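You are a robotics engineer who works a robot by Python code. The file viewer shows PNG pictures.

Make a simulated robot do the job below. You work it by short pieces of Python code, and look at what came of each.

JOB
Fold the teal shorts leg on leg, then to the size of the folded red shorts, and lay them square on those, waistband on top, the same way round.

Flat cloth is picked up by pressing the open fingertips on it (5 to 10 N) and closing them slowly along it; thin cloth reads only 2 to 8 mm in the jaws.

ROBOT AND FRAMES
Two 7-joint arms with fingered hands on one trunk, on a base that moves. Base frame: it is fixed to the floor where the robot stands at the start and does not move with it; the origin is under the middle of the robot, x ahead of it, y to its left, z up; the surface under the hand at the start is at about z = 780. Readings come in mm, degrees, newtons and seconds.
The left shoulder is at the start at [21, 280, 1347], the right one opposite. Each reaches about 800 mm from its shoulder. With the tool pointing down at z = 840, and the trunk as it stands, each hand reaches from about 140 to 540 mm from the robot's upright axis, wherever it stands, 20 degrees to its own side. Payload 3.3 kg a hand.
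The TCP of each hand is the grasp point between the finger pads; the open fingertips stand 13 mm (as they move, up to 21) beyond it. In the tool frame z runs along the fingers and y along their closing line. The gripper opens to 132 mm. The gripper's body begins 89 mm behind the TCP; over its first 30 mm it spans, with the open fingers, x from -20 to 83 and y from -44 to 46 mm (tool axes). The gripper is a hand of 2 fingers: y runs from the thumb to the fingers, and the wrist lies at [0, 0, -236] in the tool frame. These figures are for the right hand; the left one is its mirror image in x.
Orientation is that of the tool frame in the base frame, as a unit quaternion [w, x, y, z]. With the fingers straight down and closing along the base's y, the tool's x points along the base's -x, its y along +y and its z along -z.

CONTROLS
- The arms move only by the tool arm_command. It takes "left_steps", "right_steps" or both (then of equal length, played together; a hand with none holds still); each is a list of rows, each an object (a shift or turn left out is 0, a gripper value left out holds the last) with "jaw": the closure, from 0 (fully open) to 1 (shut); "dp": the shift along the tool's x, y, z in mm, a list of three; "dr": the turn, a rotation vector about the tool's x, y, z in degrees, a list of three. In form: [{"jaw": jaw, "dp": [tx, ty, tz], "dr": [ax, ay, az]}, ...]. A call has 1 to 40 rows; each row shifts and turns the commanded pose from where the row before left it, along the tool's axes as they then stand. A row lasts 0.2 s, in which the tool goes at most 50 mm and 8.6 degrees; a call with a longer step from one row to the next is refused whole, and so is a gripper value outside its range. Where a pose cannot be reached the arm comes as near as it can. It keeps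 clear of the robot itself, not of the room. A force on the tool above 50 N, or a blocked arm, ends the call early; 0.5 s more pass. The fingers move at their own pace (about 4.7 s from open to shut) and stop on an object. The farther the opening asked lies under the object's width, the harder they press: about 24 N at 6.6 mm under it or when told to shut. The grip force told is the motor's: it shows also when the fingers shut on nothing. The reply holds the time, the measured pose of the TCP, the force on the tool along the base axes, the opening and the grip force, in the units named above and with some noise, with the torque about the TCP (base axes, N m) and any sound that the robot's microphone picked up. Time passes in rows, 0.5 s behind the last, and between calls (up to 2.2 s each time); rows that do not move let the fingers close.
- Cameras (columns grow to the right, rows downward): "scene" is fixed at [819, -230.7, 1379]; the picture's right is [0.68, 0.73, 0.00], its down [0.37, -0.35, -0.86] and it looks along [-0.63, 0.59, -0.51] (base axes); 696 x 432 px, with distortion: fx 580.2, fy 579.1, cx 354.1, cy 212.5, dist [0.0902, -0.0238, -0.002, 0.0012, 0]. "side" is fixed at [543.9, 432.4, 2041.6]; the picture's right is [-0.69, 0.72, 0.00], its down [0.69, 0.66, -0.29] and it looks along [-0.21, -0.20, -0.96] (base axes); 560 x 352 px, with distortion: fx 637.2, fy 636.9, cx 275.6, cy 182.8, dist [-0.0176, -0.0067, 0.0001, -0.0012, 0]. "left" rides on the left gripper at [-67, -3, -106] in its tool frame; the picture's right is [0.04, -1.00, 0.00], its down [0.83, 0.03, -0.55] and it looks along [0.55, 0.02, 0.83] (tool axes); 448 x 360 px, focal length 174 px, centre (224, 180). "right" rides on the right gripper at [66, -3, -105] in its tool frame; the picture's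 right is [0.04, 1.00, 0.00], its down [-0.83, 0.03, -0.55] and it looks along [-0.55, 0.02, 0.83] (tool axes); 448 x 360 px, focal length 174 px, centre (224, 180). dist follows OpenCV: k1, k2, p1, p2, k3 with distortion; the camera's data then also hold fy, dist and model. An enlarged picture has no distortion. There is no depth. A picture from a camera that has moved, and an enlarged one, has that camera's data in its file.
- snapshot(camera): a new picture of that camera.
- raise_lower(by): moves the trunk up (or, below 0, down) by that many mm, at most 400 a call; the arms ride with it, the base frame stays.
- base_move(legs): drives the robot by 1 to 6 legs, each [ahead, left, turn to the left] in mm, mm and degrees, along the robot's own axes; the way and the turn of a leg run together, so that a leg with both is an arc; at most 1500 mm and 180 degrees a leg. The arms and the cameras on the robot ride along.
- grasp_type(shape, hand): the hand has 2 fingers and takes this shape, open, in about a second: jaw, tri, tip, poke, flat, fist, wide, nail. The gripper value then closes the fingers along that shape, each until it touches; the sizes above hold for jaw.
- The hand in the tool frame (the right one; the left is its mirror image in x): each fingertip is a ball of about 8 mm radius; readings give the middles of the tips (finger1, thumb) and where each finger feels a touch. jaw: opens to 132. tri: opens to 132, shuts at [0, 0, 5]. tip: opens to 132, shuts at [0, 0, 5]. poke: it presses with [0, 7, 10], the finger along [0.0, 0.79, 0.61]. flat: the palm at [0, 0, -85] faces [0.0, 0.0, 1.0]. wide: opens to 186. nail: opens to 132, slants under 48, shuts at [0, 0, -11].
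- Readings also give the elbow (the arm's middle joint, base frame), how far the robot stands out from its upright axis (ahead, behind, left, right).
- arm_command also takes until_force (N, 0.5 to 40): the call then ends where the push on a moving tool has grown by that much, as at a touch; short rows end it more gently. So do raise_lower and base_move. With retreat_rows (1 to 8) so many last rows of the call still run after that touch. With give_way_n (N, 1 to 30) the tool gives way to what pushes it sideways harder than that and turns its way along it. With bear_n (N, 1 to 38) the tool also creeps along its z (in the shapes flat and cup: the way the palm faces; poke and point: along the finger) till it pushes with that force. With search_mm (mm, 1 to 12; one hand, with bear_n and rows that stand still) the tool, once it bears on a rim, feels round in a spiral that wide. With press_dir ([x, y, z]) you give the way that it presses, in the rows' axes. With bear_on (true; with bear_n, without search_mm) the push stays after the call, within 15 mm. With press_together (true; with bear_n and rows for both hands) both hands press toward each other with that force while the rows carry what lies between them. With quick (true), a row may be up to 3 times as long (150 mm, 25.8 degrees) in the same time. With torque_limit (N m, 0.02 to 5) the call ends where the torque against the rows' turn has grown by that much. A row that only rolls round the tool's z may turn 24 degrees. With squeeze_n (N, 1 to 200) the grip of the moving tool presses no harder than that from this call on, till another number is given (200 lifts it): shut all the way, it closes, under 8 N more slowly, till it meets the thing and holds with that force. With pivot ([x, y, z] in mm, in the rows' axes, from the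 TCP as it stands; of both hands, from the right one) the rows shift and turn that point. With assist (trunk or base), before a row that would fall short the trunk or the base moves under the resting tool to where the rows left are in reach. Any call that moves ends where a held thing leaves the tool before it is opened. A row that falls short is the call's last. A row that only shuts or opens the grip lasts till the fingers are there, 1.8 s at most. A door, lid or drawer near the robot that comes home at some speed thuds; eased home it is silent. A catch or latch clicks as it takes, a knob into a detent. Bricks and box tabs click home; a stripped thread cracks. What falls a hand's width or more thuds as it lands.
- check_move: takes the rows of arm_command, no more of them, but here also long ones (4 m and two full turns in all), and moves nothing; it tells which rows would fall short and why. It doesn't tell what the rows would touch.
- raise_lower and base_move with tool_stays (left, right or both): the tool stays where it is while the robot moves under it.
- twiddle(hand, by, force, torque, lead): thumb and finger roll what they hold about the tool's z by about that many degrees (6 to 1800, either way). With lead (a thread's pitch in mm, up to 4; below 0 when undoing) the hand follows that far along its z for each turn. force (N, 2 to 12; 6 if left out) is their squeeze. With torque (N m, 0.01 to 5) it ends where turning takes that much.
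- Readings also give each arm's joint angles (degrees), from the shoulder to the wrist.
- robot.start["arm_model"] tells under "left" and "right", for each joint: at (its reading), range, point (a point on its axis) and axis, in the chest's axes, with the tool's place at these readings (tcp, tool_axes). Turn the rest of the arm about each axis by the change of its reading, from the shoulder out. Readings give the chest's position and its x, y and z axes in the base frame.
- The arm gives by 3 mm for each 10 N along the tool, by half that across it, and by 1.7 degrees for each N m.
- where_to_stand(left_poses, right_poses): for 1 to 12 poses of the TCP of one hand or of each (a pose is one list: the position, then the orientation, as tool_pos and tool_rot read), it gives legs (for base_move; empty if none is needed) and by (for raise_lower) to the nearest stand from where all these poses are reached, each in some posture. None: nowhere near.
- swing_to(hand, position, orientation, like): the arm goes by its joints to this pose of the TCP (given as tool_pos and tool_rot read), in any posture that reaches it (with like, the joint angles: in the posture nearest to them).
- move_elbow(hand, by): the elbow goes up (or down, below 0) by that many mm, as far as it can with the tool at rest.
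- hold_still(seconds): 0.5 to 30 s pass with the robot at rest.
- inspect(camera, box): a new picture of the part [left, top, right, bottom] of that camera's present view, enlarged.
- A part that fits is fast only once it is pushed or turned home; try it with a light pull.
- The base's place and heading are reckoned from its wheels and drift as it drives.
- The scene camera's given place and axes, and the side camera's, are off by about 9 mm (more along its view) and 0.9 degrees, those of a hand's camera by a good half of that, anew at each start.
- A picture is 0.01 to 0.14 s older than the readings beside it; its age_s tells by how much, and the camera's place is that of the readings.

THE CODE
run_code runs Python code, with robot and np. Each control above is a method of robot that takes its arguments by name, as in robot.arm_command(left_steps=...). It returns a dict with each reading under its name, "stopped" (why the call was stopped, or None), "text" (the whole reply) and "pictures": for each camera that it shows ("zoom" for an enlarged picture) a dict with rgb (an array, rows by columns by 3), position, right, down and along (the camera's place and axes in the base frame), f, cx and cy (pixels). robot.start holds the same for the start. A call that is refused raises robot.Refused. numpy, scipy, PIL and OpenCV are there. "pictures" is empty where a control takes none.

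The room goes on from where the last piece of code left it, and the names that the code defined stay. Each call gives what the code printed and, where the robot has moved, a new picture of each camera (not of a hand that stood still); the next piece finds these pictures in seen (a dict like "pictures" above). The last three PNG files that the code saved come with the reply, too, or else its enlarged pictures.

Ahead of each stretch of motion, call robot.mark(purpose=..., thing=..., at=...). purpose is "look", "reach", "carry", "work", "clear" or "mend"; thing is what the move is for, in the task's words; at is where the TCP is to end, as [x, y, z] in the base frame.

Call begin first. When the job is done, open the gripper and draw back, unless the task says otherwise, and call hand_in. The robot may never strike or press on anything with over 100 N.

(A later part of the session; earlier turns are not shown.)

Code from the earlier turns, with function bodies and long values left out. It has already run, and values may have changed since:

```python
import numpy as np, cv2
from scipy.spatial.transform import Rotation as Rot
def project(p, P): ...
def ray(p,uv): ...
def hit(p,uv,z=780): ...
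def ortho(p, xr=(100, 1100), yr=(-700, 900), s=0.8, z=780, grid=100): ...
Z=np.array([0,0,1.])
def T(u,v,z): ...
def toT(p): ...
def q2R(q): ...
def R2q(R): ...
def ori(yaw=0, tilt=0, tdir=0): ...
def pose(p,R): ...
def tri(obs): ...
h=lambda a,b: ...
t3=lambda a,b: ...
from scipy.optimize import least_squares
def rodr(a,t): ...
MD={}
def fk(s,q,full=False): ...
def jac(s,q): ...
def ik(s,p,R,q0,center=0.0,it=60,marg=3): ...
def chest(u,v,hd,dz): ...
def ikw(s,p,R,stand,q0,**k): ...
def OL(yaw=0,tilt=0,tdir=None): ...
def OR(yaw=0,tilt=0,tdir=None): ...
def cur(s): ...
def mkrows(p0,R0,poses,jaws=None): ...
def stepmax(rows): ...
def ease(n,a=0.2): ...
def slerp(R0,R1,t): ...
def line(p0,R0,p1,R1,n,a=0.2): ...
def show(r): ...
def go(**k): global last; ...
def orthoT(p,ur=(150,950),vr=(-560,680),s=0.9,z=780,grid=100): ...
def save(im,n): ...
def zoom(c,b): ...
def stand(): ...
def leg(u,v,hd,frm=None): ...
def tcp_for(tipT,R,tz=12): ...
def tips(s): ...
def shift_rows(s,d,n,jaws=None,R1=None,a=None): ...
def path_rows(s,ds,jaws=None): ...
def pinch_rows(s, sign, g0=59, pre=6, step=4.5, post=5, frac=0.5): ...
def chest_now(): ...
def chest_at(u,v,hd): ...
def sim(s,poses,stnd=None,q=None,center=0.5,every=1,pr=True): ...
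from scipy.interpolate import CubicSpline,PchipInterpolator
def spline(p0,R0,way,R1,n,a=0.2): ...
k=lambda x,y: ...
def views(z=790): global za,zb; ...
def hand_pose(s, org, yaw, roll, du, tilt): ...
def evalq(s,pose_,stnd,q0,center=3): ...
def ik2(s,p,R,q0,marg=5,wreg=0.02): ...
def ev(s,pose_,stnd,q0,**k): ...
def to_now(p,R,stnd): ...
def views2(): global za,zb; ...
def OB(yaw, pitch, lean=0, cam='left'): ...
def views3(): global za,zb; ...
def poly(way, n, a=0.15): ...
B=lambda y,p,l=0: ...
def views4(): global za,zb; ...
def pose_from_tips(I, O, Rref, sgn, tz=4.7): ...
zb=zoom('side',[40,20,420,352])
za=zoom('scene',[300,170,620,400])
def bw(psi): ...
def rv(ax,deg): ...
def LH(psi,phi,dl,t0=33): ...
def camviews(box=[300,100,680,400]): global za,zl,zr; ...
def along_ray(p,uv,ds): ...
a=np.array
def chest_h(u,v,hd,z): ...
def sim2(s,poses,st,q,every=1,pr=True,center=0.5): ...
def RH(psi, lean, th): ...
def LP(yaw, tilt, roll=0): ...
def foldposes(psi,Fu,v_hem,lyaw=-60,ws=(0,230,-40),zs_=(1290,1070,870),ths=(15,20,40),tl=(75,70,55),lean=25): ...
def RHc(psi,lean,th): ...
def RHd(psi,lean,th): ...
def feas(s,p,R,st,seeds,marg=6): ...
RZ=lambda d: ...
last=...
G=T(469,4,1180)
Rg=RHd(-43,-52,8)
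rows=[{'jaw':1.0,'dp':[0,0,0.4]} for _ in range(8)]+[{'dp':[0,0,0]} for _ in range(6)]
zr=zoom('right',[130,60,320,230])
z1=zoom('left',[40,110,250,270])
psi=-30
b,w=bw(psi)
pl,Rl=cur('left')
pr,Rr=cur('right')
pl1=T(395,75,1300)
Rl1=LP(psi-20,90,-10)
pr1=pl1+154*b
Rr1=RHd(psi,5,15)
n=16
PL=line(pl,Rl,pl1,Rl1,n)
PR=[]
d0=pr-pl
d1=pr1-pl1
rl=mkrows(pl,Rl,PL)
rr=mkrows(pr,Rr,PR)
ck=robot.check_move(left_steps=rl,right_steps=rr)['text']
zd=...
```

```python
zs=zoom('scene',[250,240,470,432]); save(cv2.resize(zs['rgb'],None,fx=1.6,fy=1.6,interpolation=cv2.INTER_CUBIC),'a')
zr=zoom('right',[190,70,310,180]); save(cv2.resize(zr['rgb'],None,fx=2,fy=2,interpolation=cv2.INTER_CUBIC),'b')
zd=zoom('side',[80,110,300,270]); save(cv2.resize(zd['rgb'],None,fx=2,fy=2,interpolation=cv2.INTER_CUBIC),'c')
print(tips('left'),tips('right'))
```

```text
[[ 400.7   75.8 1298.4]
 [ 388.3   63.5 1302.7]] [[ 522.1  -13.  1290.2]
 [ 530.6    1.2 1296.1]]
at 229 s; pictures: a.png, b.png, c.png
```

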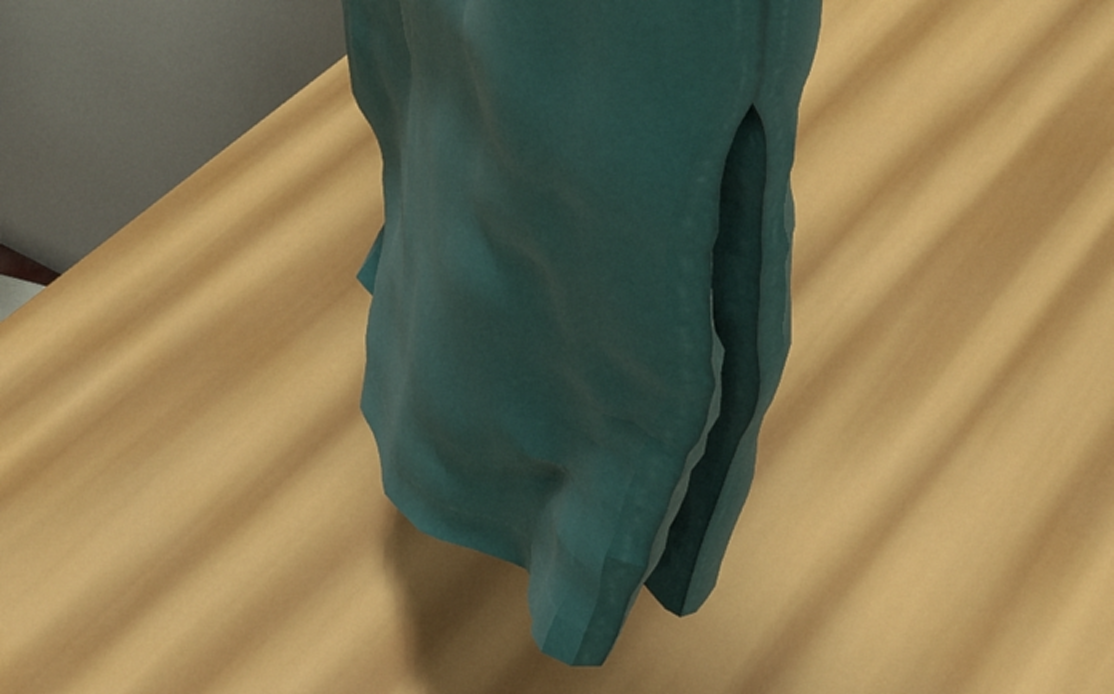

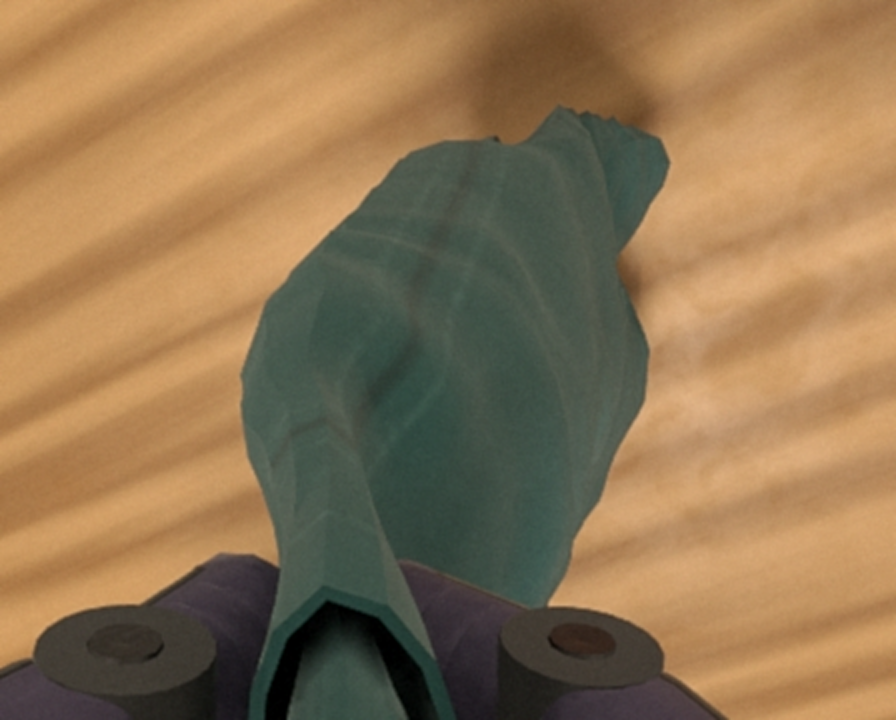

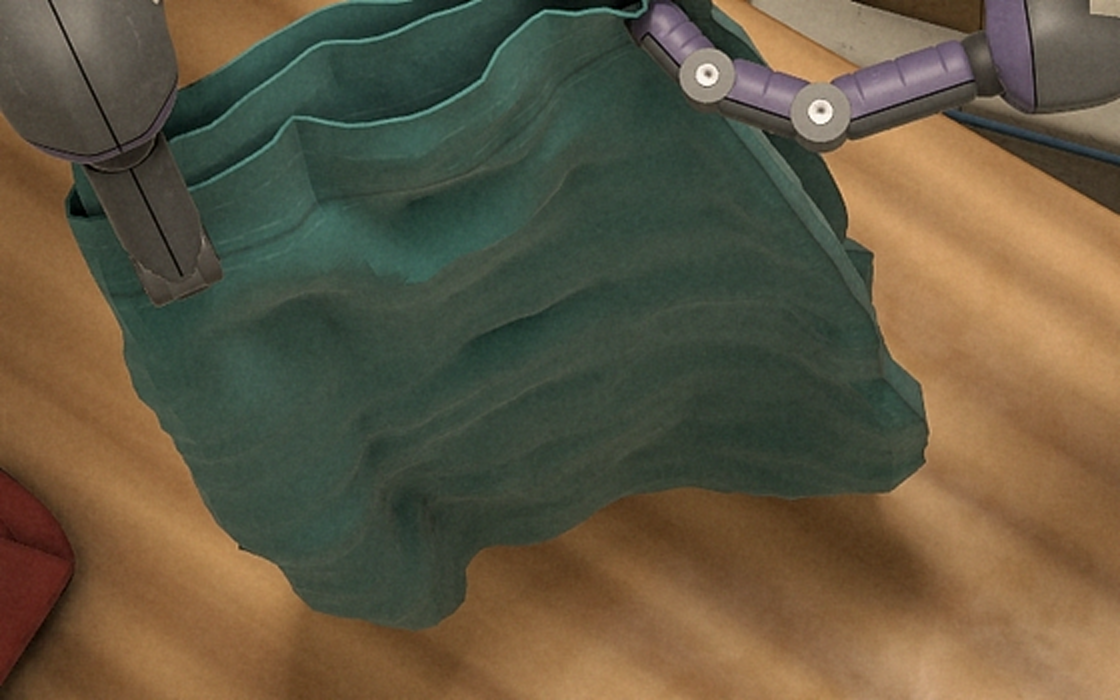

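```python
X,e=tri([(zs,a([575,663])/1.6),(zr,a([660,165])/2)]); print('upper leg far corner',toT(X).round(),e,(project(zd,X)*2).round())
X,e=tri([(zs,a([752,105])/1.6),(zr,a([478,142])/2)]); print('crotch',toT(X).round(),e,(project(zd,X)*2).round())
for uv in [(290,585),(320,610),(420,630),(465,595),(480,550),(560,525),(670,488),(780,495),(890,490),(928,440),(920,385),(870,255)]:
    print(uv,[(toT(hit(zd,a(uv)/2,z)).round(),(project(zs,hit(zd,a(uv)/2,z))*1.6).round()) for z in (840,)])
```

```text
upper leg far corner [540. -63. 904.] [2.1 2.1] [276. 484.]
crotch [ 569.  -25. 1083.] [6.9 6.9] [199. 490.]
(290, 585) [(array([569., -52., 840.]), array([686., 839.]))]
(320, 610) [(array([571., -34., 840.]), array([723., 798.]))]
(420, 630) [(array([555.,   8., 840.]), array([749., 675.]))]
(465, 595) [(array([532.,  16., 840.]), array([698., 624.]))]
(480, 550) [(array([512.,  10., 840.]), array([634., 607.]))]
(560, 525) [(array([484.,  33., 840.]), array([602., 523.]))]
(670, 488) [(array([444.,  65., 840.]), array([558., 418.]))]
(780, 495) [(array([420., 108., 840.]), array([572., 324.]))]
(890, 490) [(array([392., 147., 840.]), array([571., 240.]))]
(928, 440) [(array([364., 150., 840.]), array([516., 211.]))]
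(920, 385) [(array([345., 133., 840.]), array([452., 214.]))]
(870, 255) [(array([305.,  81., 840.]), array([291., 246.]))]
at 229 s; pictures: none, as the robot has not moved
```

```python
pl,Rl=cur('left'); pr,Rr=cur('right')
psiA=-33; bA,wA=bw(psiA)
prA=T(640,200,1030); plA=prA-157*bA+3*Z
RrA=RHd(psiA,8,35); RlA=LP(psiA-10,82,-15)
n=20
def twohand(keysL,keysR,n,a=0.15):
    # same timing for both hands: parameter from the right hand's path
    P=np.array([k_[0] for k_ in keysR]); Q=np.array([k_[0] for k_ in keysL])
    d=np.r_[0,np.cumsum(np.linalg.norm(np.diff((P+Q)/2,axis=0),axis=1)+1e-3)]; d/=d[-1]
    cP=CubicSpline(d,P,bc_type='natural'); cQ=CubicSpline(d,Q,bc_type='natural'); L=[];Rr_=[]
    for t in ease(n,a):
        i=min(np.searchsorted(d,t,side='right')-1,len(d)-2); f=(t-d[i])/(d[i+1]-d[i])
        L.append((cQ(t),slerp(keysL[i][1],keysL[i+1][1],f))); Rr_.append((cP(t),slerp(keysR[i][1],keysR[i+1][1],f)))
    return L,Rr_
def mid(p0,R0,p1,R1,fh,fz):
    p=p0+(p1-p0)*fh; p[2]=p0[2]+(p1[2]-p0[2])*fz; return p,slerp(R0,R1,max(fh,fz))
kL=[(pl,Rl),mid(pl,Rl,plA,RlA,0.10,0.22),mid(pl,Rl,plA,RlA,0.52,0.58),(plA,RlA)]
kR=[(pr,Rr),mid(pr,Rr,prA,RrA,0.10,0.22),mid(pr,Rr,prA,RrA,0.52,0.58),(prA,RrA)]
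PL,PR=twohand(kL,kR,n)
sim('left',PL,every=5); sim('right',PR,every=3)
rl=mkrows(pl,Rl,PL); rr=mkrows(pr,Rr,PR); print(stepmax(rl),stepmax(rr))
ck=robot.check_move(left_steps=rl,right_steps=rr)['text']; print(ck[:600])
```

```text
left 0 [ 395.   76. 1294.] [ 109.   43.  -83.  131.  -15.  -21. -146.] err 0 0 elb [ 143.  506. 1275.] wr [ 243.  257. 1295.]
  left 5 [ 416.  114. 1213.] [  93.   49.  -84.  132.   -9.  -19. -162.] err 0 0 elb [ 129.  526. 1211.] wr [ 257.  289. 1223.]
  left 10 [ 453.  184. 1146.] [ 106.   53. -120.  121.   16.   -5. -168.] err 0 0 elb [ 108.  536. 1239.] wr [ 289.  353. 1165.]
  left 15 [ 489.  249. 1076.] [ 100.   52. -128.  105.   24.    8. -169.] err 0 0 elb [ 113.  535. 1216.] wr [ 320.  413. 1104.]
  left 19 [ 508.  286. 1033.] [  92.   50. -124.   94.   25.   15. -169.] err 0 0 elb [ 119.  532. 1188.] wr [ 337.  445. 1066.]
  right 0 [ 528.   -1. 1293.] [ 133.   -0. -144.   21.   73.  112.   45.] err 5 4 elb [ 343. -186. 1376.] wr [ 477.  -61. 1516.]
  right 3 [ 538.   16. 1244.] [ 124.   -4. -144.   13.   78.  112.   49.] err 7 4 elb [ 360. -164. 1338.] wr [ 496.  -43. 1472.]
  right 6 [ 556.   48. 1197.] [ 118.   -7. -144.    8.   78.  112.   49.] err 19 8 elb [ 367. -145. 1307.] wr [ 508.  -23. 1434.]
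  right 9 [ 578.   88. 1157.] [ 114.   -7. -144.    8.   78.  108.   49.] err 58 15 elb [ 373. -143. 1289.] wr [ 521.  -17. 1405.]
  right 12 [ 600.  128. 1117.] [ 110.   -6. -144.    8.   78.  103.   46.] err 98 23 elb [ 381. -146. 1269.] wr [ 539.  -22. 1372.]
  right 15 [ 621.  165. 1074.] [ 101.  -11. -144.    8.   -9.   66.  -46.] err 44 20 elb [ 377. -122. 1226.] wr [ 619.   -8. 1258.]
  right 18 [ 638.  196. 1035.] [  95.  -11. -144.    8.   -1.   56.  -44.] err 47 21 elb [ 378. -122. 1195.] wr [ 619.    0. 1202.]
  right 19 [ 640.  200. 1030.] [  94.  -11. -144.    8.   -0.   55.  -43.] err 48 21 elb [ 378. -122. 1191.] wr [ 618.    1. 1195.]
(np.float64(20.9), np.float64(0.8)) (np.float64(20.6), np.float64(1.4))
right hand would fall short: row 4, 5, 7, 9, 10, 11, 12, 13, 14, 15, 16, 17, 18, 19, 20 (row 4: joint 3, 5 at its end (1 is at the shoulder); short by 17.0 mm and 1.0 degrees; no clear posture reaches the last pose from here; it does with the base 71.0 mm ahead and 71.0 to the left; it does with the tool turned by [13.0, -7.0, 2.0] degrees about the base axes; with assist the robot looks for a place from which the rows are in reach)
left fingertips at the last pose, as now bent (base frame): [[446.0, 386.0, 1032.0], [439.0, 371.0, 1036.0]]
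right fingertips at the last pose, as now bent (base f
at 229 s; pictures: scene, side
```

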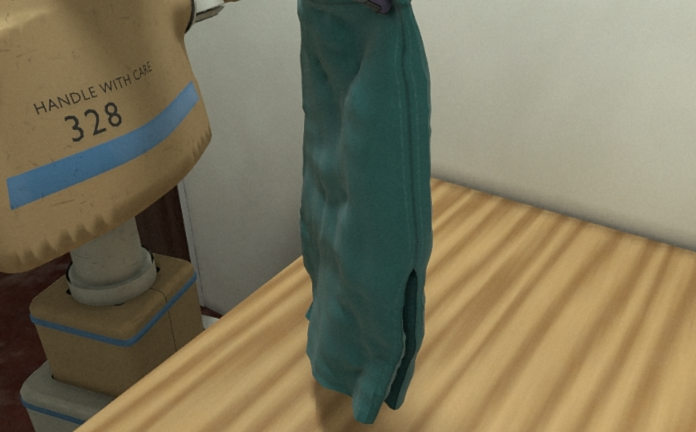

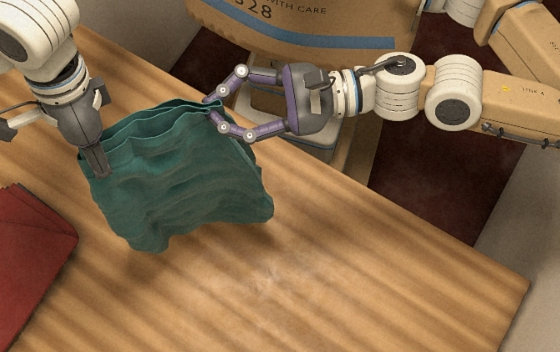

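```python
def manifold(s,p,R,st=None,j=4,vals=range(80,-85,-20),q=None):
    c,A=chest_now() if st is None else chest_h(*st)
    q=np.array(last[s+'_joint angles']) if q is None else q.copy(); m=MD[s]
    for val in vals:
        idx=[i for i in range(7) if i!=j]
        def f(x):
            qq=np.insert(x,j,val); pc,Rc=fk(s,qq); return np.r_[pc-A.T@(p-c),200*Rot.from_matrix(Rc@(A.T@R).T).as_rotvec()]
        x0=np.clip(q[idx],m['lo'][idx]+1.1,m['hi'][idx]-1.1); x0[3]=max(x0[3],20)
        r=least_squares(f,x0,bounds=(m['lo'][idx]+1,m['hi'][idx]-1),max_nfev=60)
        q=np.insert(r.x,j,val); pts=jac(s,q)[3]
        print('   ',q.round(),'err',round(np.linalg.norm(r.fun),1),'elb',toT(c+A@pts[3]).round())
print('now'); manifold('right',pr,Rr)
print('back'); manifold('right',pr-90*w-50*Z,RHd(-30,8,32))
print('apex'); manifold('right',prA,RrA)
```

```text
now
    [ 134.   -1. -145.   23.   80.  114.   53.] err 15.0 elb [ 338. -185. 1382.]
    [ 133.   -3. -146.   16.   60.  114.   33.] err 5.5 elb [ 340. -174. 1374.]
    [ 131.   -4. -146.   10.   40.  114.   13.] err 28.1 elb [ 343. -168. 1367.]
    [ 130.   -4. -146.    6.   20.  114.   -6.] err 55.1 elb [ 345. -165. 1362.]
    [ 142.    3. -146.   37.    0.   96.  -24.] err 81.6 elb [ 317. -212. 1412.]
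    [ 160.    6. -146.   70.  -20.   68.  -39.] err 51.8 elb [ 251. -243. 1463.]
    [ 158.   -2. -146.   61.  -40.   72.  -55.] err 23.8 elb [ 249. -206. 1458.]
    [ 153.   -7. -146.   49.  -60.   77.  -74.] err 17.6 elb [ 259. -175. 1443.]
    [ 149.  -11. -146.   38.  -80.   78.  -93.] err 21.9 elb [ 268. -151. 1428.]
back
    [ 139.   12. -146.   39.   80.  111.   48.] err 81.4 elb [ 339. -255. 1397.]
    [ 138.   11. -146.   34.   60.  110.   28.] err 98.7 elb [ 342. -249. 1393.]
    [ 135.    8. -146.   26.   40.  113.    8.] err 114.4 elb [ 347. -232. 1385.]
    [ 132.    6. -146.   17.   20.  114.  -13.] err 128.3 elb [ 356. -218. 1371.]
    [ 155.   26. -146.   79.    0.   69.  -34.] err 120.9 elb [ 286. -337. 1432.]
    [ 169.   25. -146.  102.  -20.   44.  -41.] err 51.0 elb [ 229. -350. 1459.]
    [ 169.   28. -137.  103.  -40.   42.  -48.] err 10.2 elb [ 228. -359. 1457.]
    [ 161.   33. -119.  103.  -60.   36.  -54.] err 0.0 elb [ 257. -374. 1436.]
    [147.  36. -97. 100. -80.  29. -60.] err 0.0 elb [ 300. -371. 1407.]
apex
    [  98.   -4. -146.    3.   80.   89.   38.] err 203.7 elb [ 393. -155. 1211.]
    [  89.   -0. -146.    3.   60.   66.    2.] err 173.3 elb [ 397. -172. 1163.]
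    [  87.   -5. -146.    3.   40.   59.  -17.] err 137.2 elb [ 388. -152. 1155.]
    [  89.  -10. -146.    3.   20.   56.  -30.] err 105.4 elb [ 377. -126. 1165.]
    [ 110.   -7. -146.   47.    0.   25.  -37.] err 65.4 elb [ 380. -144. 1270.]
    [ 112.  -18. -146.   40.  -20.   29.  -38.] err 16.0 elb [ 350.  -96. 1274.]
    [ 105.  -22. -133.   24.  -40.   30.  -58.] err 9.0 elb [ 339.  -73. 1246.]
    [  98.  -19.  -74.   14.  -60.  -13. -103.] err 19.5 elb [ 347.  -81. 1240.]
    [  82.   -9.  -32.   48.  -80.  -58. -103.] err 68.6 elb [ 382. -132. 1178.]
at 229 s; pictures: none, as the robot has not moved
```

```python
u0,v0,h0=stand()
print('trunk 1340'); manifold('right',pr,Rr,(u0,v0,h0,1340))
for nm,p,R in [('down80',pr-80*Z,Rr),('down80 lean25',pr-80*Z,RHd(-30,25,15)),('down80 th0',pr-80*Z,RHd(-30,15,0)),('down200',pr-200*Z+60*w,RHd(-30,15,10)),('lean35',pr-40*Z,RHd(-30,35,15))]:
    print(nm); manifold('right',p,R,vals=range(60,-65,-20))
```

```text
trunk 1340
    [ 114.   -4. -146.   12.   80.  114.   48.] err 30.5 elb [ 369. -159. 1434.]
    [ 111.   -6. -146.    3.   60.  114.   27.] err 47.4 elb [ 370. -150. 1419.]
    [ 112.   -5. -146.    3.   40.  114.    9.] err 68.9 elb [ 370. -153. 1424.]
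    [ 112.   -4. -146.    3.   20.  113.  -11.] err 93.4 elb [ 371. -157. 1425.]
    [ 135.   11. -146.   62.    0.   71.  -32.] err 105.7 elb [ 337. -246. 1528.]
    [ 150.    7. -146.   87.  -20.   46.  -39.] err 37.2 elb [ 278. -243. 1582.]
    [ 146.    2. -141.   76.  -40.   53.  -52.] err 0.0 elb [ 286. -212. 1570.]
    [ 141.    4. -129.   71.  -60.   48.  -64.] err 0.0 elb [ 306. -215. 1554.]
    [ 133.    6. -113.   62.  -80.   38.  -77.] err 0.0 elb [ 328. -211. 1531.]
down80
    [ 123.   -4. -146.   13.   60.  114.   31.] err 33.7 elb [ 363. -161. 1331.]
    [ 120.   -5. -146.    6.   40.  114.   11.] err 53.9 elb [ 366. -155. 1320.]
    [ 120.   -5. -146.    3.   20.  114.   -8.] err 77.6 elb [ 367. -154. 1317.]
    [ 142.    8. -146.   56.    0.   80.  -27.] err 95.8 elb [ 325. -236. 1410.]
    [ 157.    6. -146.   82.  -20.   55.  -38.] err 40.1 elb [ 263. -244. 1456.]
    [ 153.   -2. -145.   68.  -40.   65.  -54.] err 0.0 elb [ 271. -199. 1444.]
    [ 148.   -2. -137.   61.  -60.   63.  -69.] err 0.0 elb [ 285. -192. 1433.]
down80 lean25
    [ 123.   -6. -146.    8.   60.  114.   31.] err 92.5 elb [ 359. -151. 1330.]
    [ 121.   -7. -146.    3.   40.  114.   12.] err 115.4 elb [ 361. -148. 1324.]
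    [ 122.   -6. -146.    3.   20.  114.   -7.] err 142.0 elb [ 360. -151. 1327.]
    [ 150.    6. -146.   68.    0.   68.  -26.] err 156.6 elb [ 293. -237. 1437.]
    [ 169.   -4. -146.   98.  -20.   38.  -29.] err 66.1 elb [ 196. -210. 1479.]
    [ 162.  -11. -146.   82.  -40.   50.  -44.] err 0.8 elb [ 218. -168. 1460.]
    [ 156.   -7. -134.   76.  -60.   45.  -55.] err 0.0 elb [ 245. -175. 1451.]
down80 th0
    [ 127.   -4. -146.   21.   60.  114.   34.] err 66.9 elb [ 354. -164. 1349.]
    [ 126.   -5. -146.   17.   40.  114.   15.] err 88.3 elb [ 355. -159. 1344.]
    [ 125.   -6. -146.   14.   20.  114.   -3.] err 115.5 elb [ 355. -156. 1340.]
    [ 140.    1. -146.   46.    0.   92.  -21.] err 140.6 elb [ 324. -198. 1402.]
    [ 164.   -3. -146.   88.  -20.   54.  -34.] err 89.5 elb [ 222. -207. 1470.]
    [ 158.   -8. -146.   76.  -40.   60.  -51.] err 42.7 elb [ 237. -173. 1454.]
    [ 151.  -14. -146.   61.  -60.   66.  -69.] err 24.9 elb [ 253. -139. 1430.]
down200
    [ 107.  -10. -146.    3.   60.  114.   31.] err 88.1 elb [ 376. -129. 1256.]
    [ 108.   -8. -146.    3.   40.  111.   11.] err 115.0 elb [ 378. -135. 1258.]
    [ 106.   -7. -146.    3.   20.  104.  -12.] err 135.3 elb [ 383. -143. 1251.]
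    [ 130.    6. -146.   63.    0.   57.  -34.] err 136.3 elb [ 361. -214. 1363.]
    [ 145.   -3. -146.   86.  -20.   35.  -35.] err 58.3 elb [ 296. -184. 1422.]
    [ 139.  -14. -146.   67.  -40.   48.  -46.] err 4.0 elb [ 298. -127. 1390.]
    [ 133.  -14. -136.   57.  -60.   46.  -61.] err 0.0 elb [ 313. -120. 1370.]
lean35
    [ 129.   -7. -146.    9.   60.  114.   32.] err 113.6 elb [ 345. -154. 1355.]
    [ 127.   -7. -146.    3.   40.  114.   12.] err 136.7 elb [ 348. -149. 1347.]
    [ 127.   -7. -146.    3.   20.  114.   -6.] err 163.8 elb [ 347. -152. 1351.]
    [ 160.    3. -146.   72.    0.   66.  -21.] err 179.5 elb [ 248. -229. 1463.]
    [ 169.   -4. -146.   93.  -20.   39.  -32.] err 92.4 elb [ 196. -210. 1479.]
    [ 169.  -14. -146.   85.  -40.   45.  -41.] err 14.8 elb [ 180. -159. 1468.]
    [ 162.  -15. -140.   74.  -60.   47.  -55.] err 0.0 elb [ 208. -145. 1454.]
at 229 s; pictures: none, as the robot has not moved
```

```python
def mani_err(s,p,R,vals,q,st=None,j=4):
    c,A=chest_now() if st is None else chest_h(*st); m=MD[s]; out=[]; idx=[i for i in range(7) if i!=j]
    for val in vals:
        def f(x):
            qq=np.insert(x,j,val); pc,Rc=fk(s,qq); return np.r_[pc-A.T@(p-c),200*Rot.from_matrix(Rc@(A.T@R).T).as_rotvec()]
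        x0=np.clip(q[idx],m['lo'][idx]+1.1,m['hi'][idx]-1.1); x0[3]=max(x0[3],20)
        r=least_squares(f,x0,bounds=(m['lo'][idx]+1,m['hi'][idx]-1),max_nfev=60); q=np.insert(r.x,j,val); out.append(round(np.linalg.norm(r.fun)))
    return out,q
qn=np.array(last['right_joint angles'])
for dp,nm in [(-30*Z,'dn30'),(-40*Z+40*w,'dn40 w40')]:
  for lean in (-10,-20,-30):
    for th in (10,25,40,55):
        o,q=mani_err('right',pr+dp,RHd(-30,lean,th),[60,40,20,0,-20,-40],qn); print(nm,lean,th,o,q.round())
```

```text
dn30 -10 10 [18, 5, 17, 45, 40, 31] [ 148.    1. -146.   52.  -40.   84.  -59.]
dn30 -10 25 [14, 26, 35, 32, 0, 0] [ 149.    8. -139.   58.  -40.   75.  -60.]
dn30 -10 40 [46, 55, 52, 21, 0, 0] [ 148.   28. -123.   80.  -40.   50.  -58.]
dn30 -10 55 [75, 76, 58, 8, 0, 0] [ 139.   44. -107.   97.  -40.   29.  -60.]
dn30 -20 10 [30, 17, 8, 16, 29, 33] [ 142.    2. -146.   44.  -40.   93.  -60.]
dn30 -20 25 [0, 5, 9, 1, 0, 0] [ 142.    7. -140.   46.  -40.   88.  -65.]
dn30 -20 40 [26, 30, 22, 0, 0, 0] [ 142.   27. -121.   71.  -40.   61.  -63.]
dn30 -20 55 [51, 47, 27, 0, 0, 0] [ 133.   43. -103.   87.  -40.   41.  -67.]
dn30 -30 10 [41, 28, 19, 16, 23, 35] [ 136.    2. -146.   34.  -40.  103.  -62.]
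dn30 -30 25 [10, 0, 0, 0, 0, 0] [ 132.    2. -145.   26.  -40.  106.  -70.]
dn30 -30 40 [4, 4, 0, 0, 0, 0] [ 136.   25. -121.   59.  -40.   74.  -69.]
dn30 -30 55 [24, 17, 0, 0, 0, 0] [ 127.   40. -102.   76.  -40.   55.  -73.]
dn40 w40 -10 10 [32, 21, 23, 45, 41, 37] [ 142.   -4. -146.   43.  -40.   84.  -58.]
dn40 w40 -10 25 [1, 14, 20, 23, 0, 0] [ 142.    0. -141.   44.  -40.   79.  -61.]
dn40 w40 -10 40 [36, 45, 44, 9, 0, 0] [ 143.   21. -121.   72.  -40.   49.  -59.]
dn40 w40 -10 55 [66, 69, 48, 0, 0, 0] [ 133.   38. -104.   90.  -40.   27.  -61.]
dn40 w40 -20 10 [43, 31, 24, 25, 34, 40] [ 136.   -3. -146.   34.  -40.   94.  -60.]
dn40 w40 -20 25 [10, 0, 0, 0, 0, 1] [ 132.   -3. -146.   24.  -40.   97.  -66.]
dn40 w40 -20 40 [17, 22, 13, 0, 0, 0] [ 137.   20. -120.   61.  -40.   62.  -65.]
dn40 w40 -20 55 [43, 40, 16, 0, 0, 0] [ 128.   37. -101.   80.  -40.   40.  -69.]
dn40 w40 -30 10 [54, 42, 34, 32, 35, 45] [ 130.   -3. -146.   25.  -40.  104.  -61.]
dn40 w40 -30 25 [23, 12, 5, 2, 5, 12] [ 125.   -4. -146.   12.  -40.  108.  -68.]
dn40 w40 -30 40 [0, 0, 0, 0, 0, 0] [ 131.   16. -121.   46.  -40.   77.  -71.]
dn40 w40 -30 55 [17, 9, 0, 0, 0, 0] [ 124.   33. -101.   67.  -40.   55.  -76.]
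at 229 s; pictures: none, as the robot has not moved
```

```python
pl,Rl=cur('left'); pr,Rr=cur('right')
psiA=-33; bA,wA=bw(psiA)
def build(lean1,th1,leanA,thA,prA,n=26,dw=15,dz=35):
    plA=prA-157*bA+3*Z; RrA=RHd(psiA,leanA,thA); RlA=LP(psiA-10,82,-15)
    d1=dw*w-dz*Z
    L1=line(pl,Rl,pl+d1,Rl,8,0.3); R1=line(pr,Rr,pr+d1,RHd(-30,lean1,th1),8,0.3)
    kL=[L1[-1],mid(*L1[-1],plA,RlA,0.45,0.5),(plA,RlA)]; kR=[R1[-1],mid(*R1[-1],prA,RrA,0.45,0.5),(prA,RrA)]
    L2,R2=twohand(kL,kR,n-8)
    return L1+L2,R1+R2
for args in [(-28,33,5,42,T(630,185,1030)),(-30,38,5,45,T(630,185,1030))]:
    PL,PR=build(*args)
    rl=mkrows(pl,Rl,PL); rr=mkrows(pr,Rr,PR); print(stepmax(rl),stepmax(rr))
    ck=robot.check_move(left_steps=rl,right_steps=rr)['text']; print(ck[:400])
manifold('right',T(630,185,1030),RHd(psiA,5,42),vals=range(20,-85,-20))
```

```text
(np.float64(19.4), np.float64(0.8)) (np.float64(19.2), np.float64(6.0))
right hand would fall short: row 13, 14, 16, 17, 18, 19, 20, 21, 22, 23, 24, 25, 26 (row 13: joint 3, 5 at its end (1 is at the shoulder); short by 17.0 mm and 2.0 degrees; another posture of the arm reaches the last pose; with assist the robot looks for a place from which the rows are in reach)
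left fingertips at the last pose, as now bent (base frame): [[440.0, 370.0, 1032.0], [432.0, 354.0, 103
(np.float64(19.4), np.float64(0.8)) (np.float64(19.2), np.float64(6.6))
right hand would fall short: row 12, 13, 14, 15, 16, 17, 18, 19, 20, 21, 22, 23, 24, 25, 26 (row 12: joint 3, 5 at its end (1 is at the shoulder); short by 19.0 mm and 3.0 degrees; another posture of the arm reaches the last pose; with assist the robot looks for a place from which the rows are in reach)
left fingertips at the last pose, as now bent (base frame): [[440.0, 370.0, 1032.0], [432.0, 35
    [  89.  -10. -146.    3.   20.   55.  -31.] err 85.7 elb [ 378. -128. 1163.]
    [ 114.   -4. -146.   60.    0.   15.  -37.] err 40.5 elb [ 380. -160. 1291.]
    [ 115.  -11. -140.   54.  -20.   18.  -39.] err 0.0 elb [ 362. -126. 1295.]
    [ 107.   -7. -116.   48.  -40.   10.  -62.] err 0.0 elb [ 376. -136. 1267.]
    [  91.   -7.  -62.   35.  -60.  -24. -104.] err 0.0 elb [ 383. -131. 1210.]
    [  75.   -8.  -22.   55.  -80.  -61. -109.] err 52.2 elb [ 383. -143. 1146.]
at 229 s; pictures: scene, side
```

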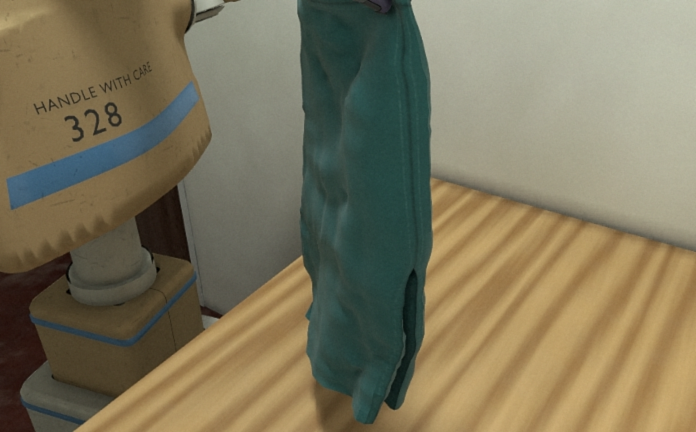

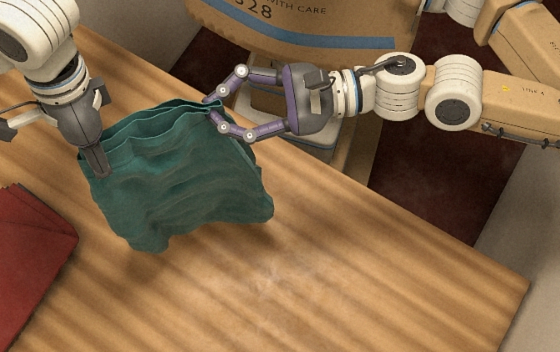

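```python
for lean,th,dw,dz in [(-28,33,15,35),(-32,38,15,35),(-35,35,0,35)]:
    print(lean,th); manifold('right',pr+dw*w-dz*Z,RHd(-30,lean,th),vals=range(70,-75,-20))
```

```text
-28 33
    [ 114.    9. -114.   15.   70.  114.   33.] err 2.9 elb [ 391. -213. 1304.]
    [ 129.   16. -142.   40.   50.   87.    8.] err 0.0 elb [ 370. -264. 1356.]
    [ 134.   18. -143.   49.   30.   82.  -10.] err 0.0 elb [ 355. -276. 1377.]
    [ 137.   18. -140.   53.   10.   81.  -27.] err 0.0 elb [ 348. -280. 1387.]
    [ 137.   18. -135.   53.  -10.   81.  -43.] err 0.0 elb [ 345. -277. 1390.]
    [ 136.   15. -131.   49.  -30.   82.  -59.] err 0.0 elb [ 345. -264. 1390.]
    [ 135.   10. -131.   40.  -50.   87.  -78.] err 0.0 elb [ 346. -236. 1386.]
    [ 130.   -1. -146.   22.  -70.  105. -101.] err 3.9 elb [ 350. -183. 1366.]
-32 38
    [ 112.   10. -108.   14.   70.  114.   30.] err 0.0 elb [ 396. -217. 1293.]
    [ 128.   19. -140.   43.   50.   83.    4.] err 0.0 elb [ 374. -280. 1349.]
    [ 133.   21. -140.   52.   30.   80.  -14.] err 0.0 elb [ 361. -292. 1367.]
    [ 135.   22. -136.   56.   10.   79.  -30.] err 0.0 elb [ 355. -297. 1375.]
    [ 135.   22. -131.   56.  -10.   79.  -46.] err 0.0 elb [ 353. -295. 1378.]
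    [ 134.   20. -125.   52.  -30.   80.  -62.] err 0.0 elb [ 354. -284. 1378.]
    [ 132.   16. -123.   43.  -50.   83.  -80.] err 0.0 elb [ 356. -259. 1377.]
    [ 127.    0. -146.   18.  -70.  109. -105.] err 0.3 elb [ 360. -185. 1351.]
-35 35
    [ 112.   14. -108.   21.   70.  114.   32.] err 4.7 elb [ 397. -237. 1296.]
    [ 123.   20. -132.   39.   50.   93.    7.] err 0.0 elb [ 382. -278. 1334.]
    [ 130.   22. -136.   49.   30.   87.  -12.] err 0.0 elb [ 368. -293. 1357.]
    [ 133.   23. -134.   53.   10.   85.  -29.] err 0.0 elb [ 360. -297. 1368.]
    [ 134.   22. -131.   53.  -10.   85.  -45.] err 0.0 elb [ 356. -293. 1374.]
    [ 133.   19. -128.   49.  -30.   87.  -62.] err 0.0 elb [ 355. -279. 1377.]
    [ 132.   13. -130.   39.  -50.   93.  -81.] err 0.0 elb [ 356. -247. 1376.]
    [ 129.    3. -146.   24.  -70.  110. -105.] err 5.3 elb [ 358. -199. 1361.]
at 229 s; pictures: none, as the robot has not moved
```

```python
d1=10*w-30*Z
L1=line(pl,Rl,pl+d1,Rl,8,0.3); R1=line(pr,Rr,pr+d1,RHd(-30,-31,35),8,0.3)
rl=mkrows(pl,Rl,L1); rr=mkrows(pr,Rr,R1)
ck=robot.check_move(left_steps=rl,right_steps=rr)['text']; print(ck[:200])
if 'every row is in reach' in ck:
    robot.mark(purpose='work',thing='teal shorts, laid on the table',at=[float(x) for x in T(630,185,1030)])
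    go(left_steps=rl,right_steps=rr)
    last=robot.move_elbow(hand='right',by=90); show(last); print(last['text'][:300])
    pl,Rl=cur('left'); pr,Rr=cur('right')
    prA=T(630,185,1030); plA=prA-157*bA+3*Z; RrA=RHd(psiA,5,42); RlA=LP(psiA-10,82,-15)
    kL=[(pl,Rl),mid(pl,Rl,plA,RlA,0.2,0.22),(plA,RlA)]; m_=mid(pr,Rr,prA,RrA,0.2,0.22); kR=[(pr,Rr),(m_[0],RHd(-31,-3,36)),(prA,RrA)]
    PL,PR=twohand(kL,kR,22)
    rl=mkrows(pl,Rl,PL); rr=mkrows(pr,Rr,PR); print(stepmax(rl),stepmax(rr))
    print(robot.check_move(left_steps=rl,right_steps=rr)['text'][:400])
```

```text
every row is in reach
left fingertips at the last pose, as now bent (base frame): [[381.0, 164.0, 1270.0], [370.0, 150.0, 1273.0]]
right fingertips at the last pose, as now bent (base frame): [[515.0,
stopped None t 231.0
left T [ 399.7   81.9 1270.3] F [1.4, 0.2, -0.3] gap 8.7 gf 23.9 q [105.9, 43.9, -85.7, 132.7, -10.9, -22.4, -151.1] elbowT [ 142.  512. 1261.]
right T [ 533.6    3.9 1269.6] F [-1.2, 0.2, -2.1] gap 0.0 gf 23.9 q [119.2, 15.6, -124.4, 26.8, 65.8, 101.4, 25.4] elbowT [ 387. -248. 1322.]
stand [20.2 -0.6] 15.0 chest z 1201.3 out [580.0, 290.0, 520.0, 400.0]
stopped None t 232.6
left T [ 399.5   82.2 1270.7] F [1.2, -0.1, -0.6] gap 8.7 gf 24.0 q [105.9, 43.9, -85.7, 132.6, -10.8, -22.4, -151.2] elbowT [ 143.  512. 1262.]
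right T [ 531.5    4.4 1269.4] F [-0.7, 0.2, -2.0] gap 0.0 gf 24.0 q [137.2, 21.5, -136.2, 56.0, 2.7, 81.6, -34.1] elbowT [ 345. -293. 1387.]
stand [20.2 -0.7] 15.0 chest z 1201.5 out [580.0, 290.0, 520.0, 440.0]
time_s: 232.6
left_tool_pos: [374.8, 160.8, 1270.7]
left_tool_rot: [0.644, 0.173, 0.686, -0.291]
left_contact_force: [1.2, -0.1, -0.6]
left_ft_torque: [0.03, 0.03, -0.09]
left_finger_gap: 8.7
left_grasp_force: 24.0
left_shape: jaw
left_fingertips: [[0.6, 6.2, 3.2], [-0.5, -11.6, 4.7]]
left_joint ang
(np.float64(16.3), np.float64(0.6)) (np.float64(16.1), np.float64(6.9))
every row is in reach
left fingertips at the last pose, as now bent (base frame): [[439.0, 370.0, 1031.0], [432.0, 354.0, 1036.0]]
right fingertips at the last pose, as now bent (base frame): [[580.0, 304.0, 1017.0], [584.0, 315.0, 1030.0]]
at 233 s; pictures: scene, right, left, side
```

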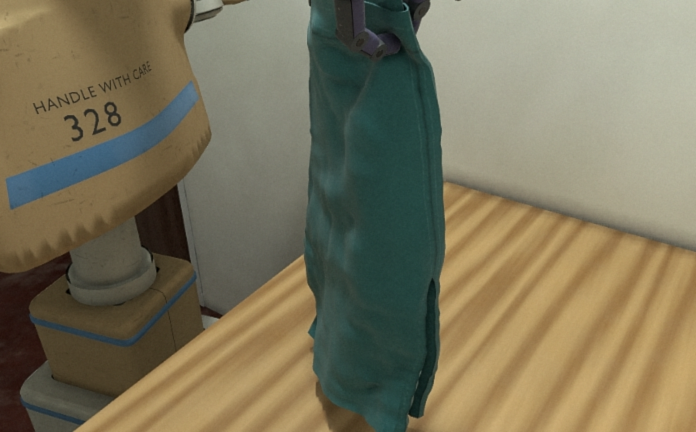

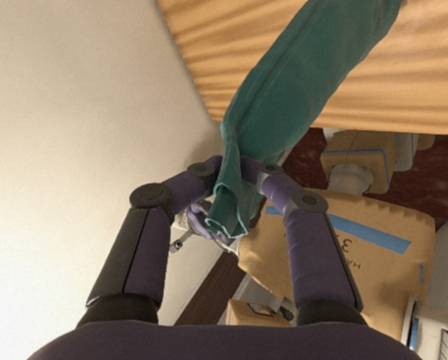

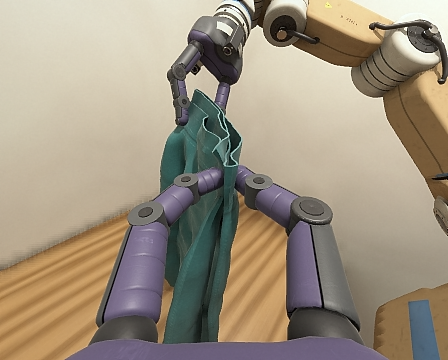

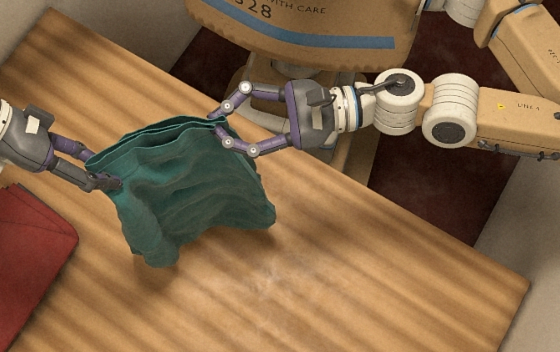

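```python
plA=prA-155*bA+3*Z
kL=[(pl,Rl),mid(pl,Rl,plA,RlA,0.2,0.22),(plA,RlA)]
PL,PR=twohand(kL,kR,22)
rl=mkrows(pl,Rl,PL); rr=mkrows(pr,Rr,PR)
go(left_steps=rl,right_steps=rr)
def views5(box=[200,120,640,432],ur=(220,760),vr=(-220,420)):
    global za,zb
    za=zoom('scene',box); save(cv2.resize(za['rgb'],None,fx=1.8,fy=1.8,interpolation=cv2.INTER_CUBIC),'a')
    zb=zoom('side',[60,70,420,352]); save(orthoT(zb,ur,vr,1.7,790,50),'b')
views5()
```

```text
stopped None t 239.5
left T [ 500.2  270.4 1033.3] F [1.4, 0.1, 0.0] gap 8.7 gf 24.8 q [91.7, 51.8, -122.2, 100.0, 23.0, 10.4, -172.3] elbowT [ 112.  537. 1184.]
right T [ 631.6  186.1 1030.2] F [-1.2, 0.1, -1.2] gap 0.0 gf 23.3 q [113.2, -7.0, -128.7, 54.6, -29.3, 14.3, -49.0] elbowT [ 369. -136. 1289.]
stand [20.2 -0.6] 15.0 chest z 1198.2 out [650.0, 290.0, 570.0, 340.0]
at 240 s; pictures: scene, right, left, side, a.png, b.png
```

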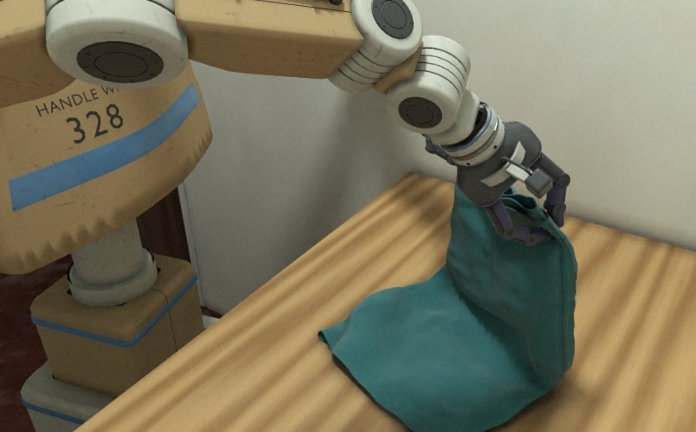

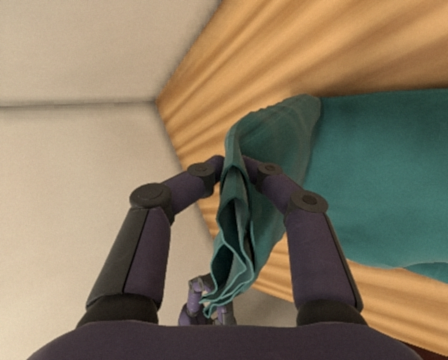

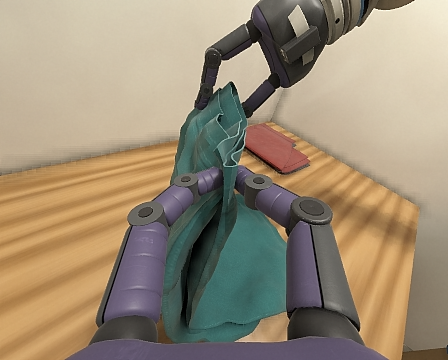

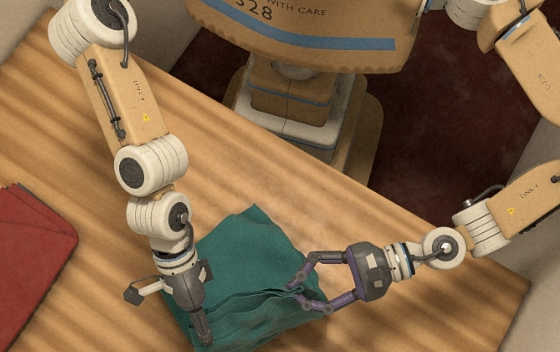

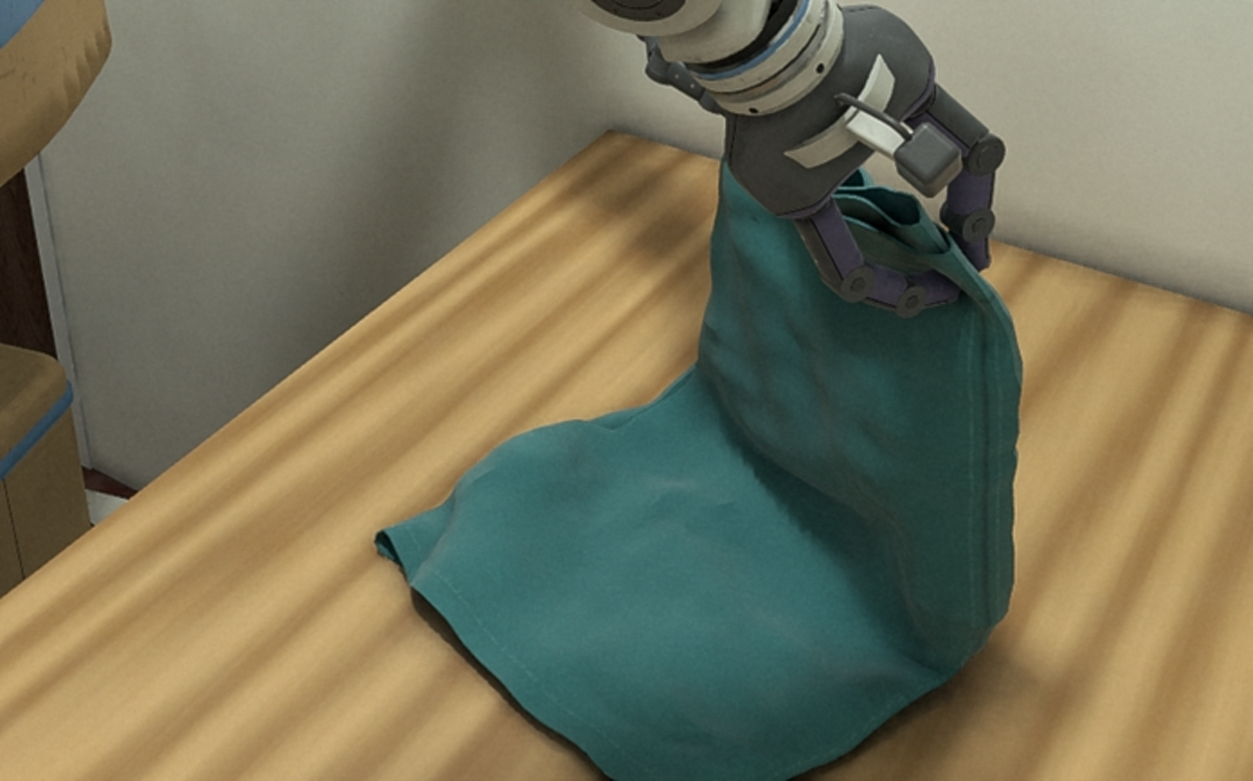

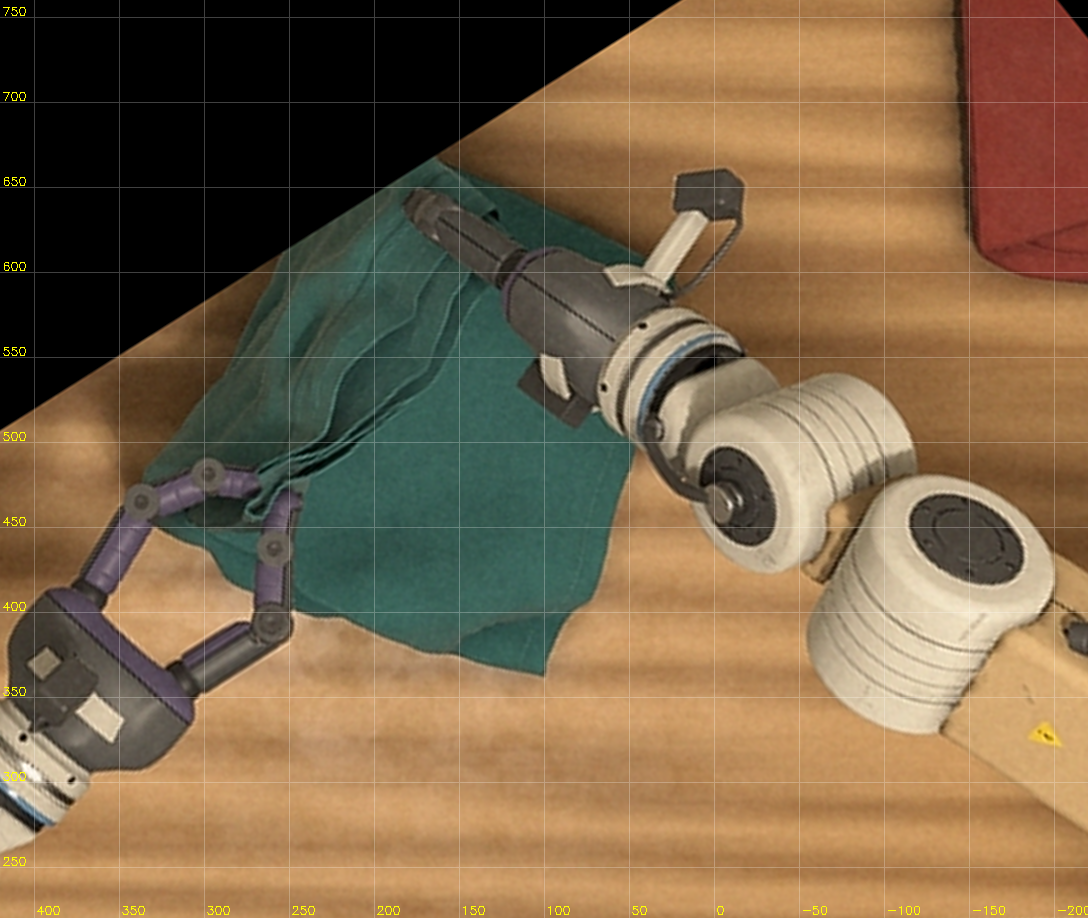

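```python
zs=zoom('scene',[290,260,480,400]); save(cv2.resize(zs['rgb'],None,fx=1.7,fy=1.7,interpolation=cv2.INTER_CUBIC),'a')
z1=zoom('left',[140,190,320,360]); zr=zoom('right',[270,60,448,320])
save(np.hstack([cv2.resize(x['rgb'],None,fx=1.9,fy=1.9,interpolation=cv2.INTER_CUBIC) for x in (z1,zr)]),'b')
zd=zoom('side',[190,190,350,330]); save(cv2.resize(zd['rgb'],None,fx=2,fy=2,interpolation=cv2.INTER_CUBIC),'c')
```

```text
at 240 s; pictures: a.png, b.png, c.png
```

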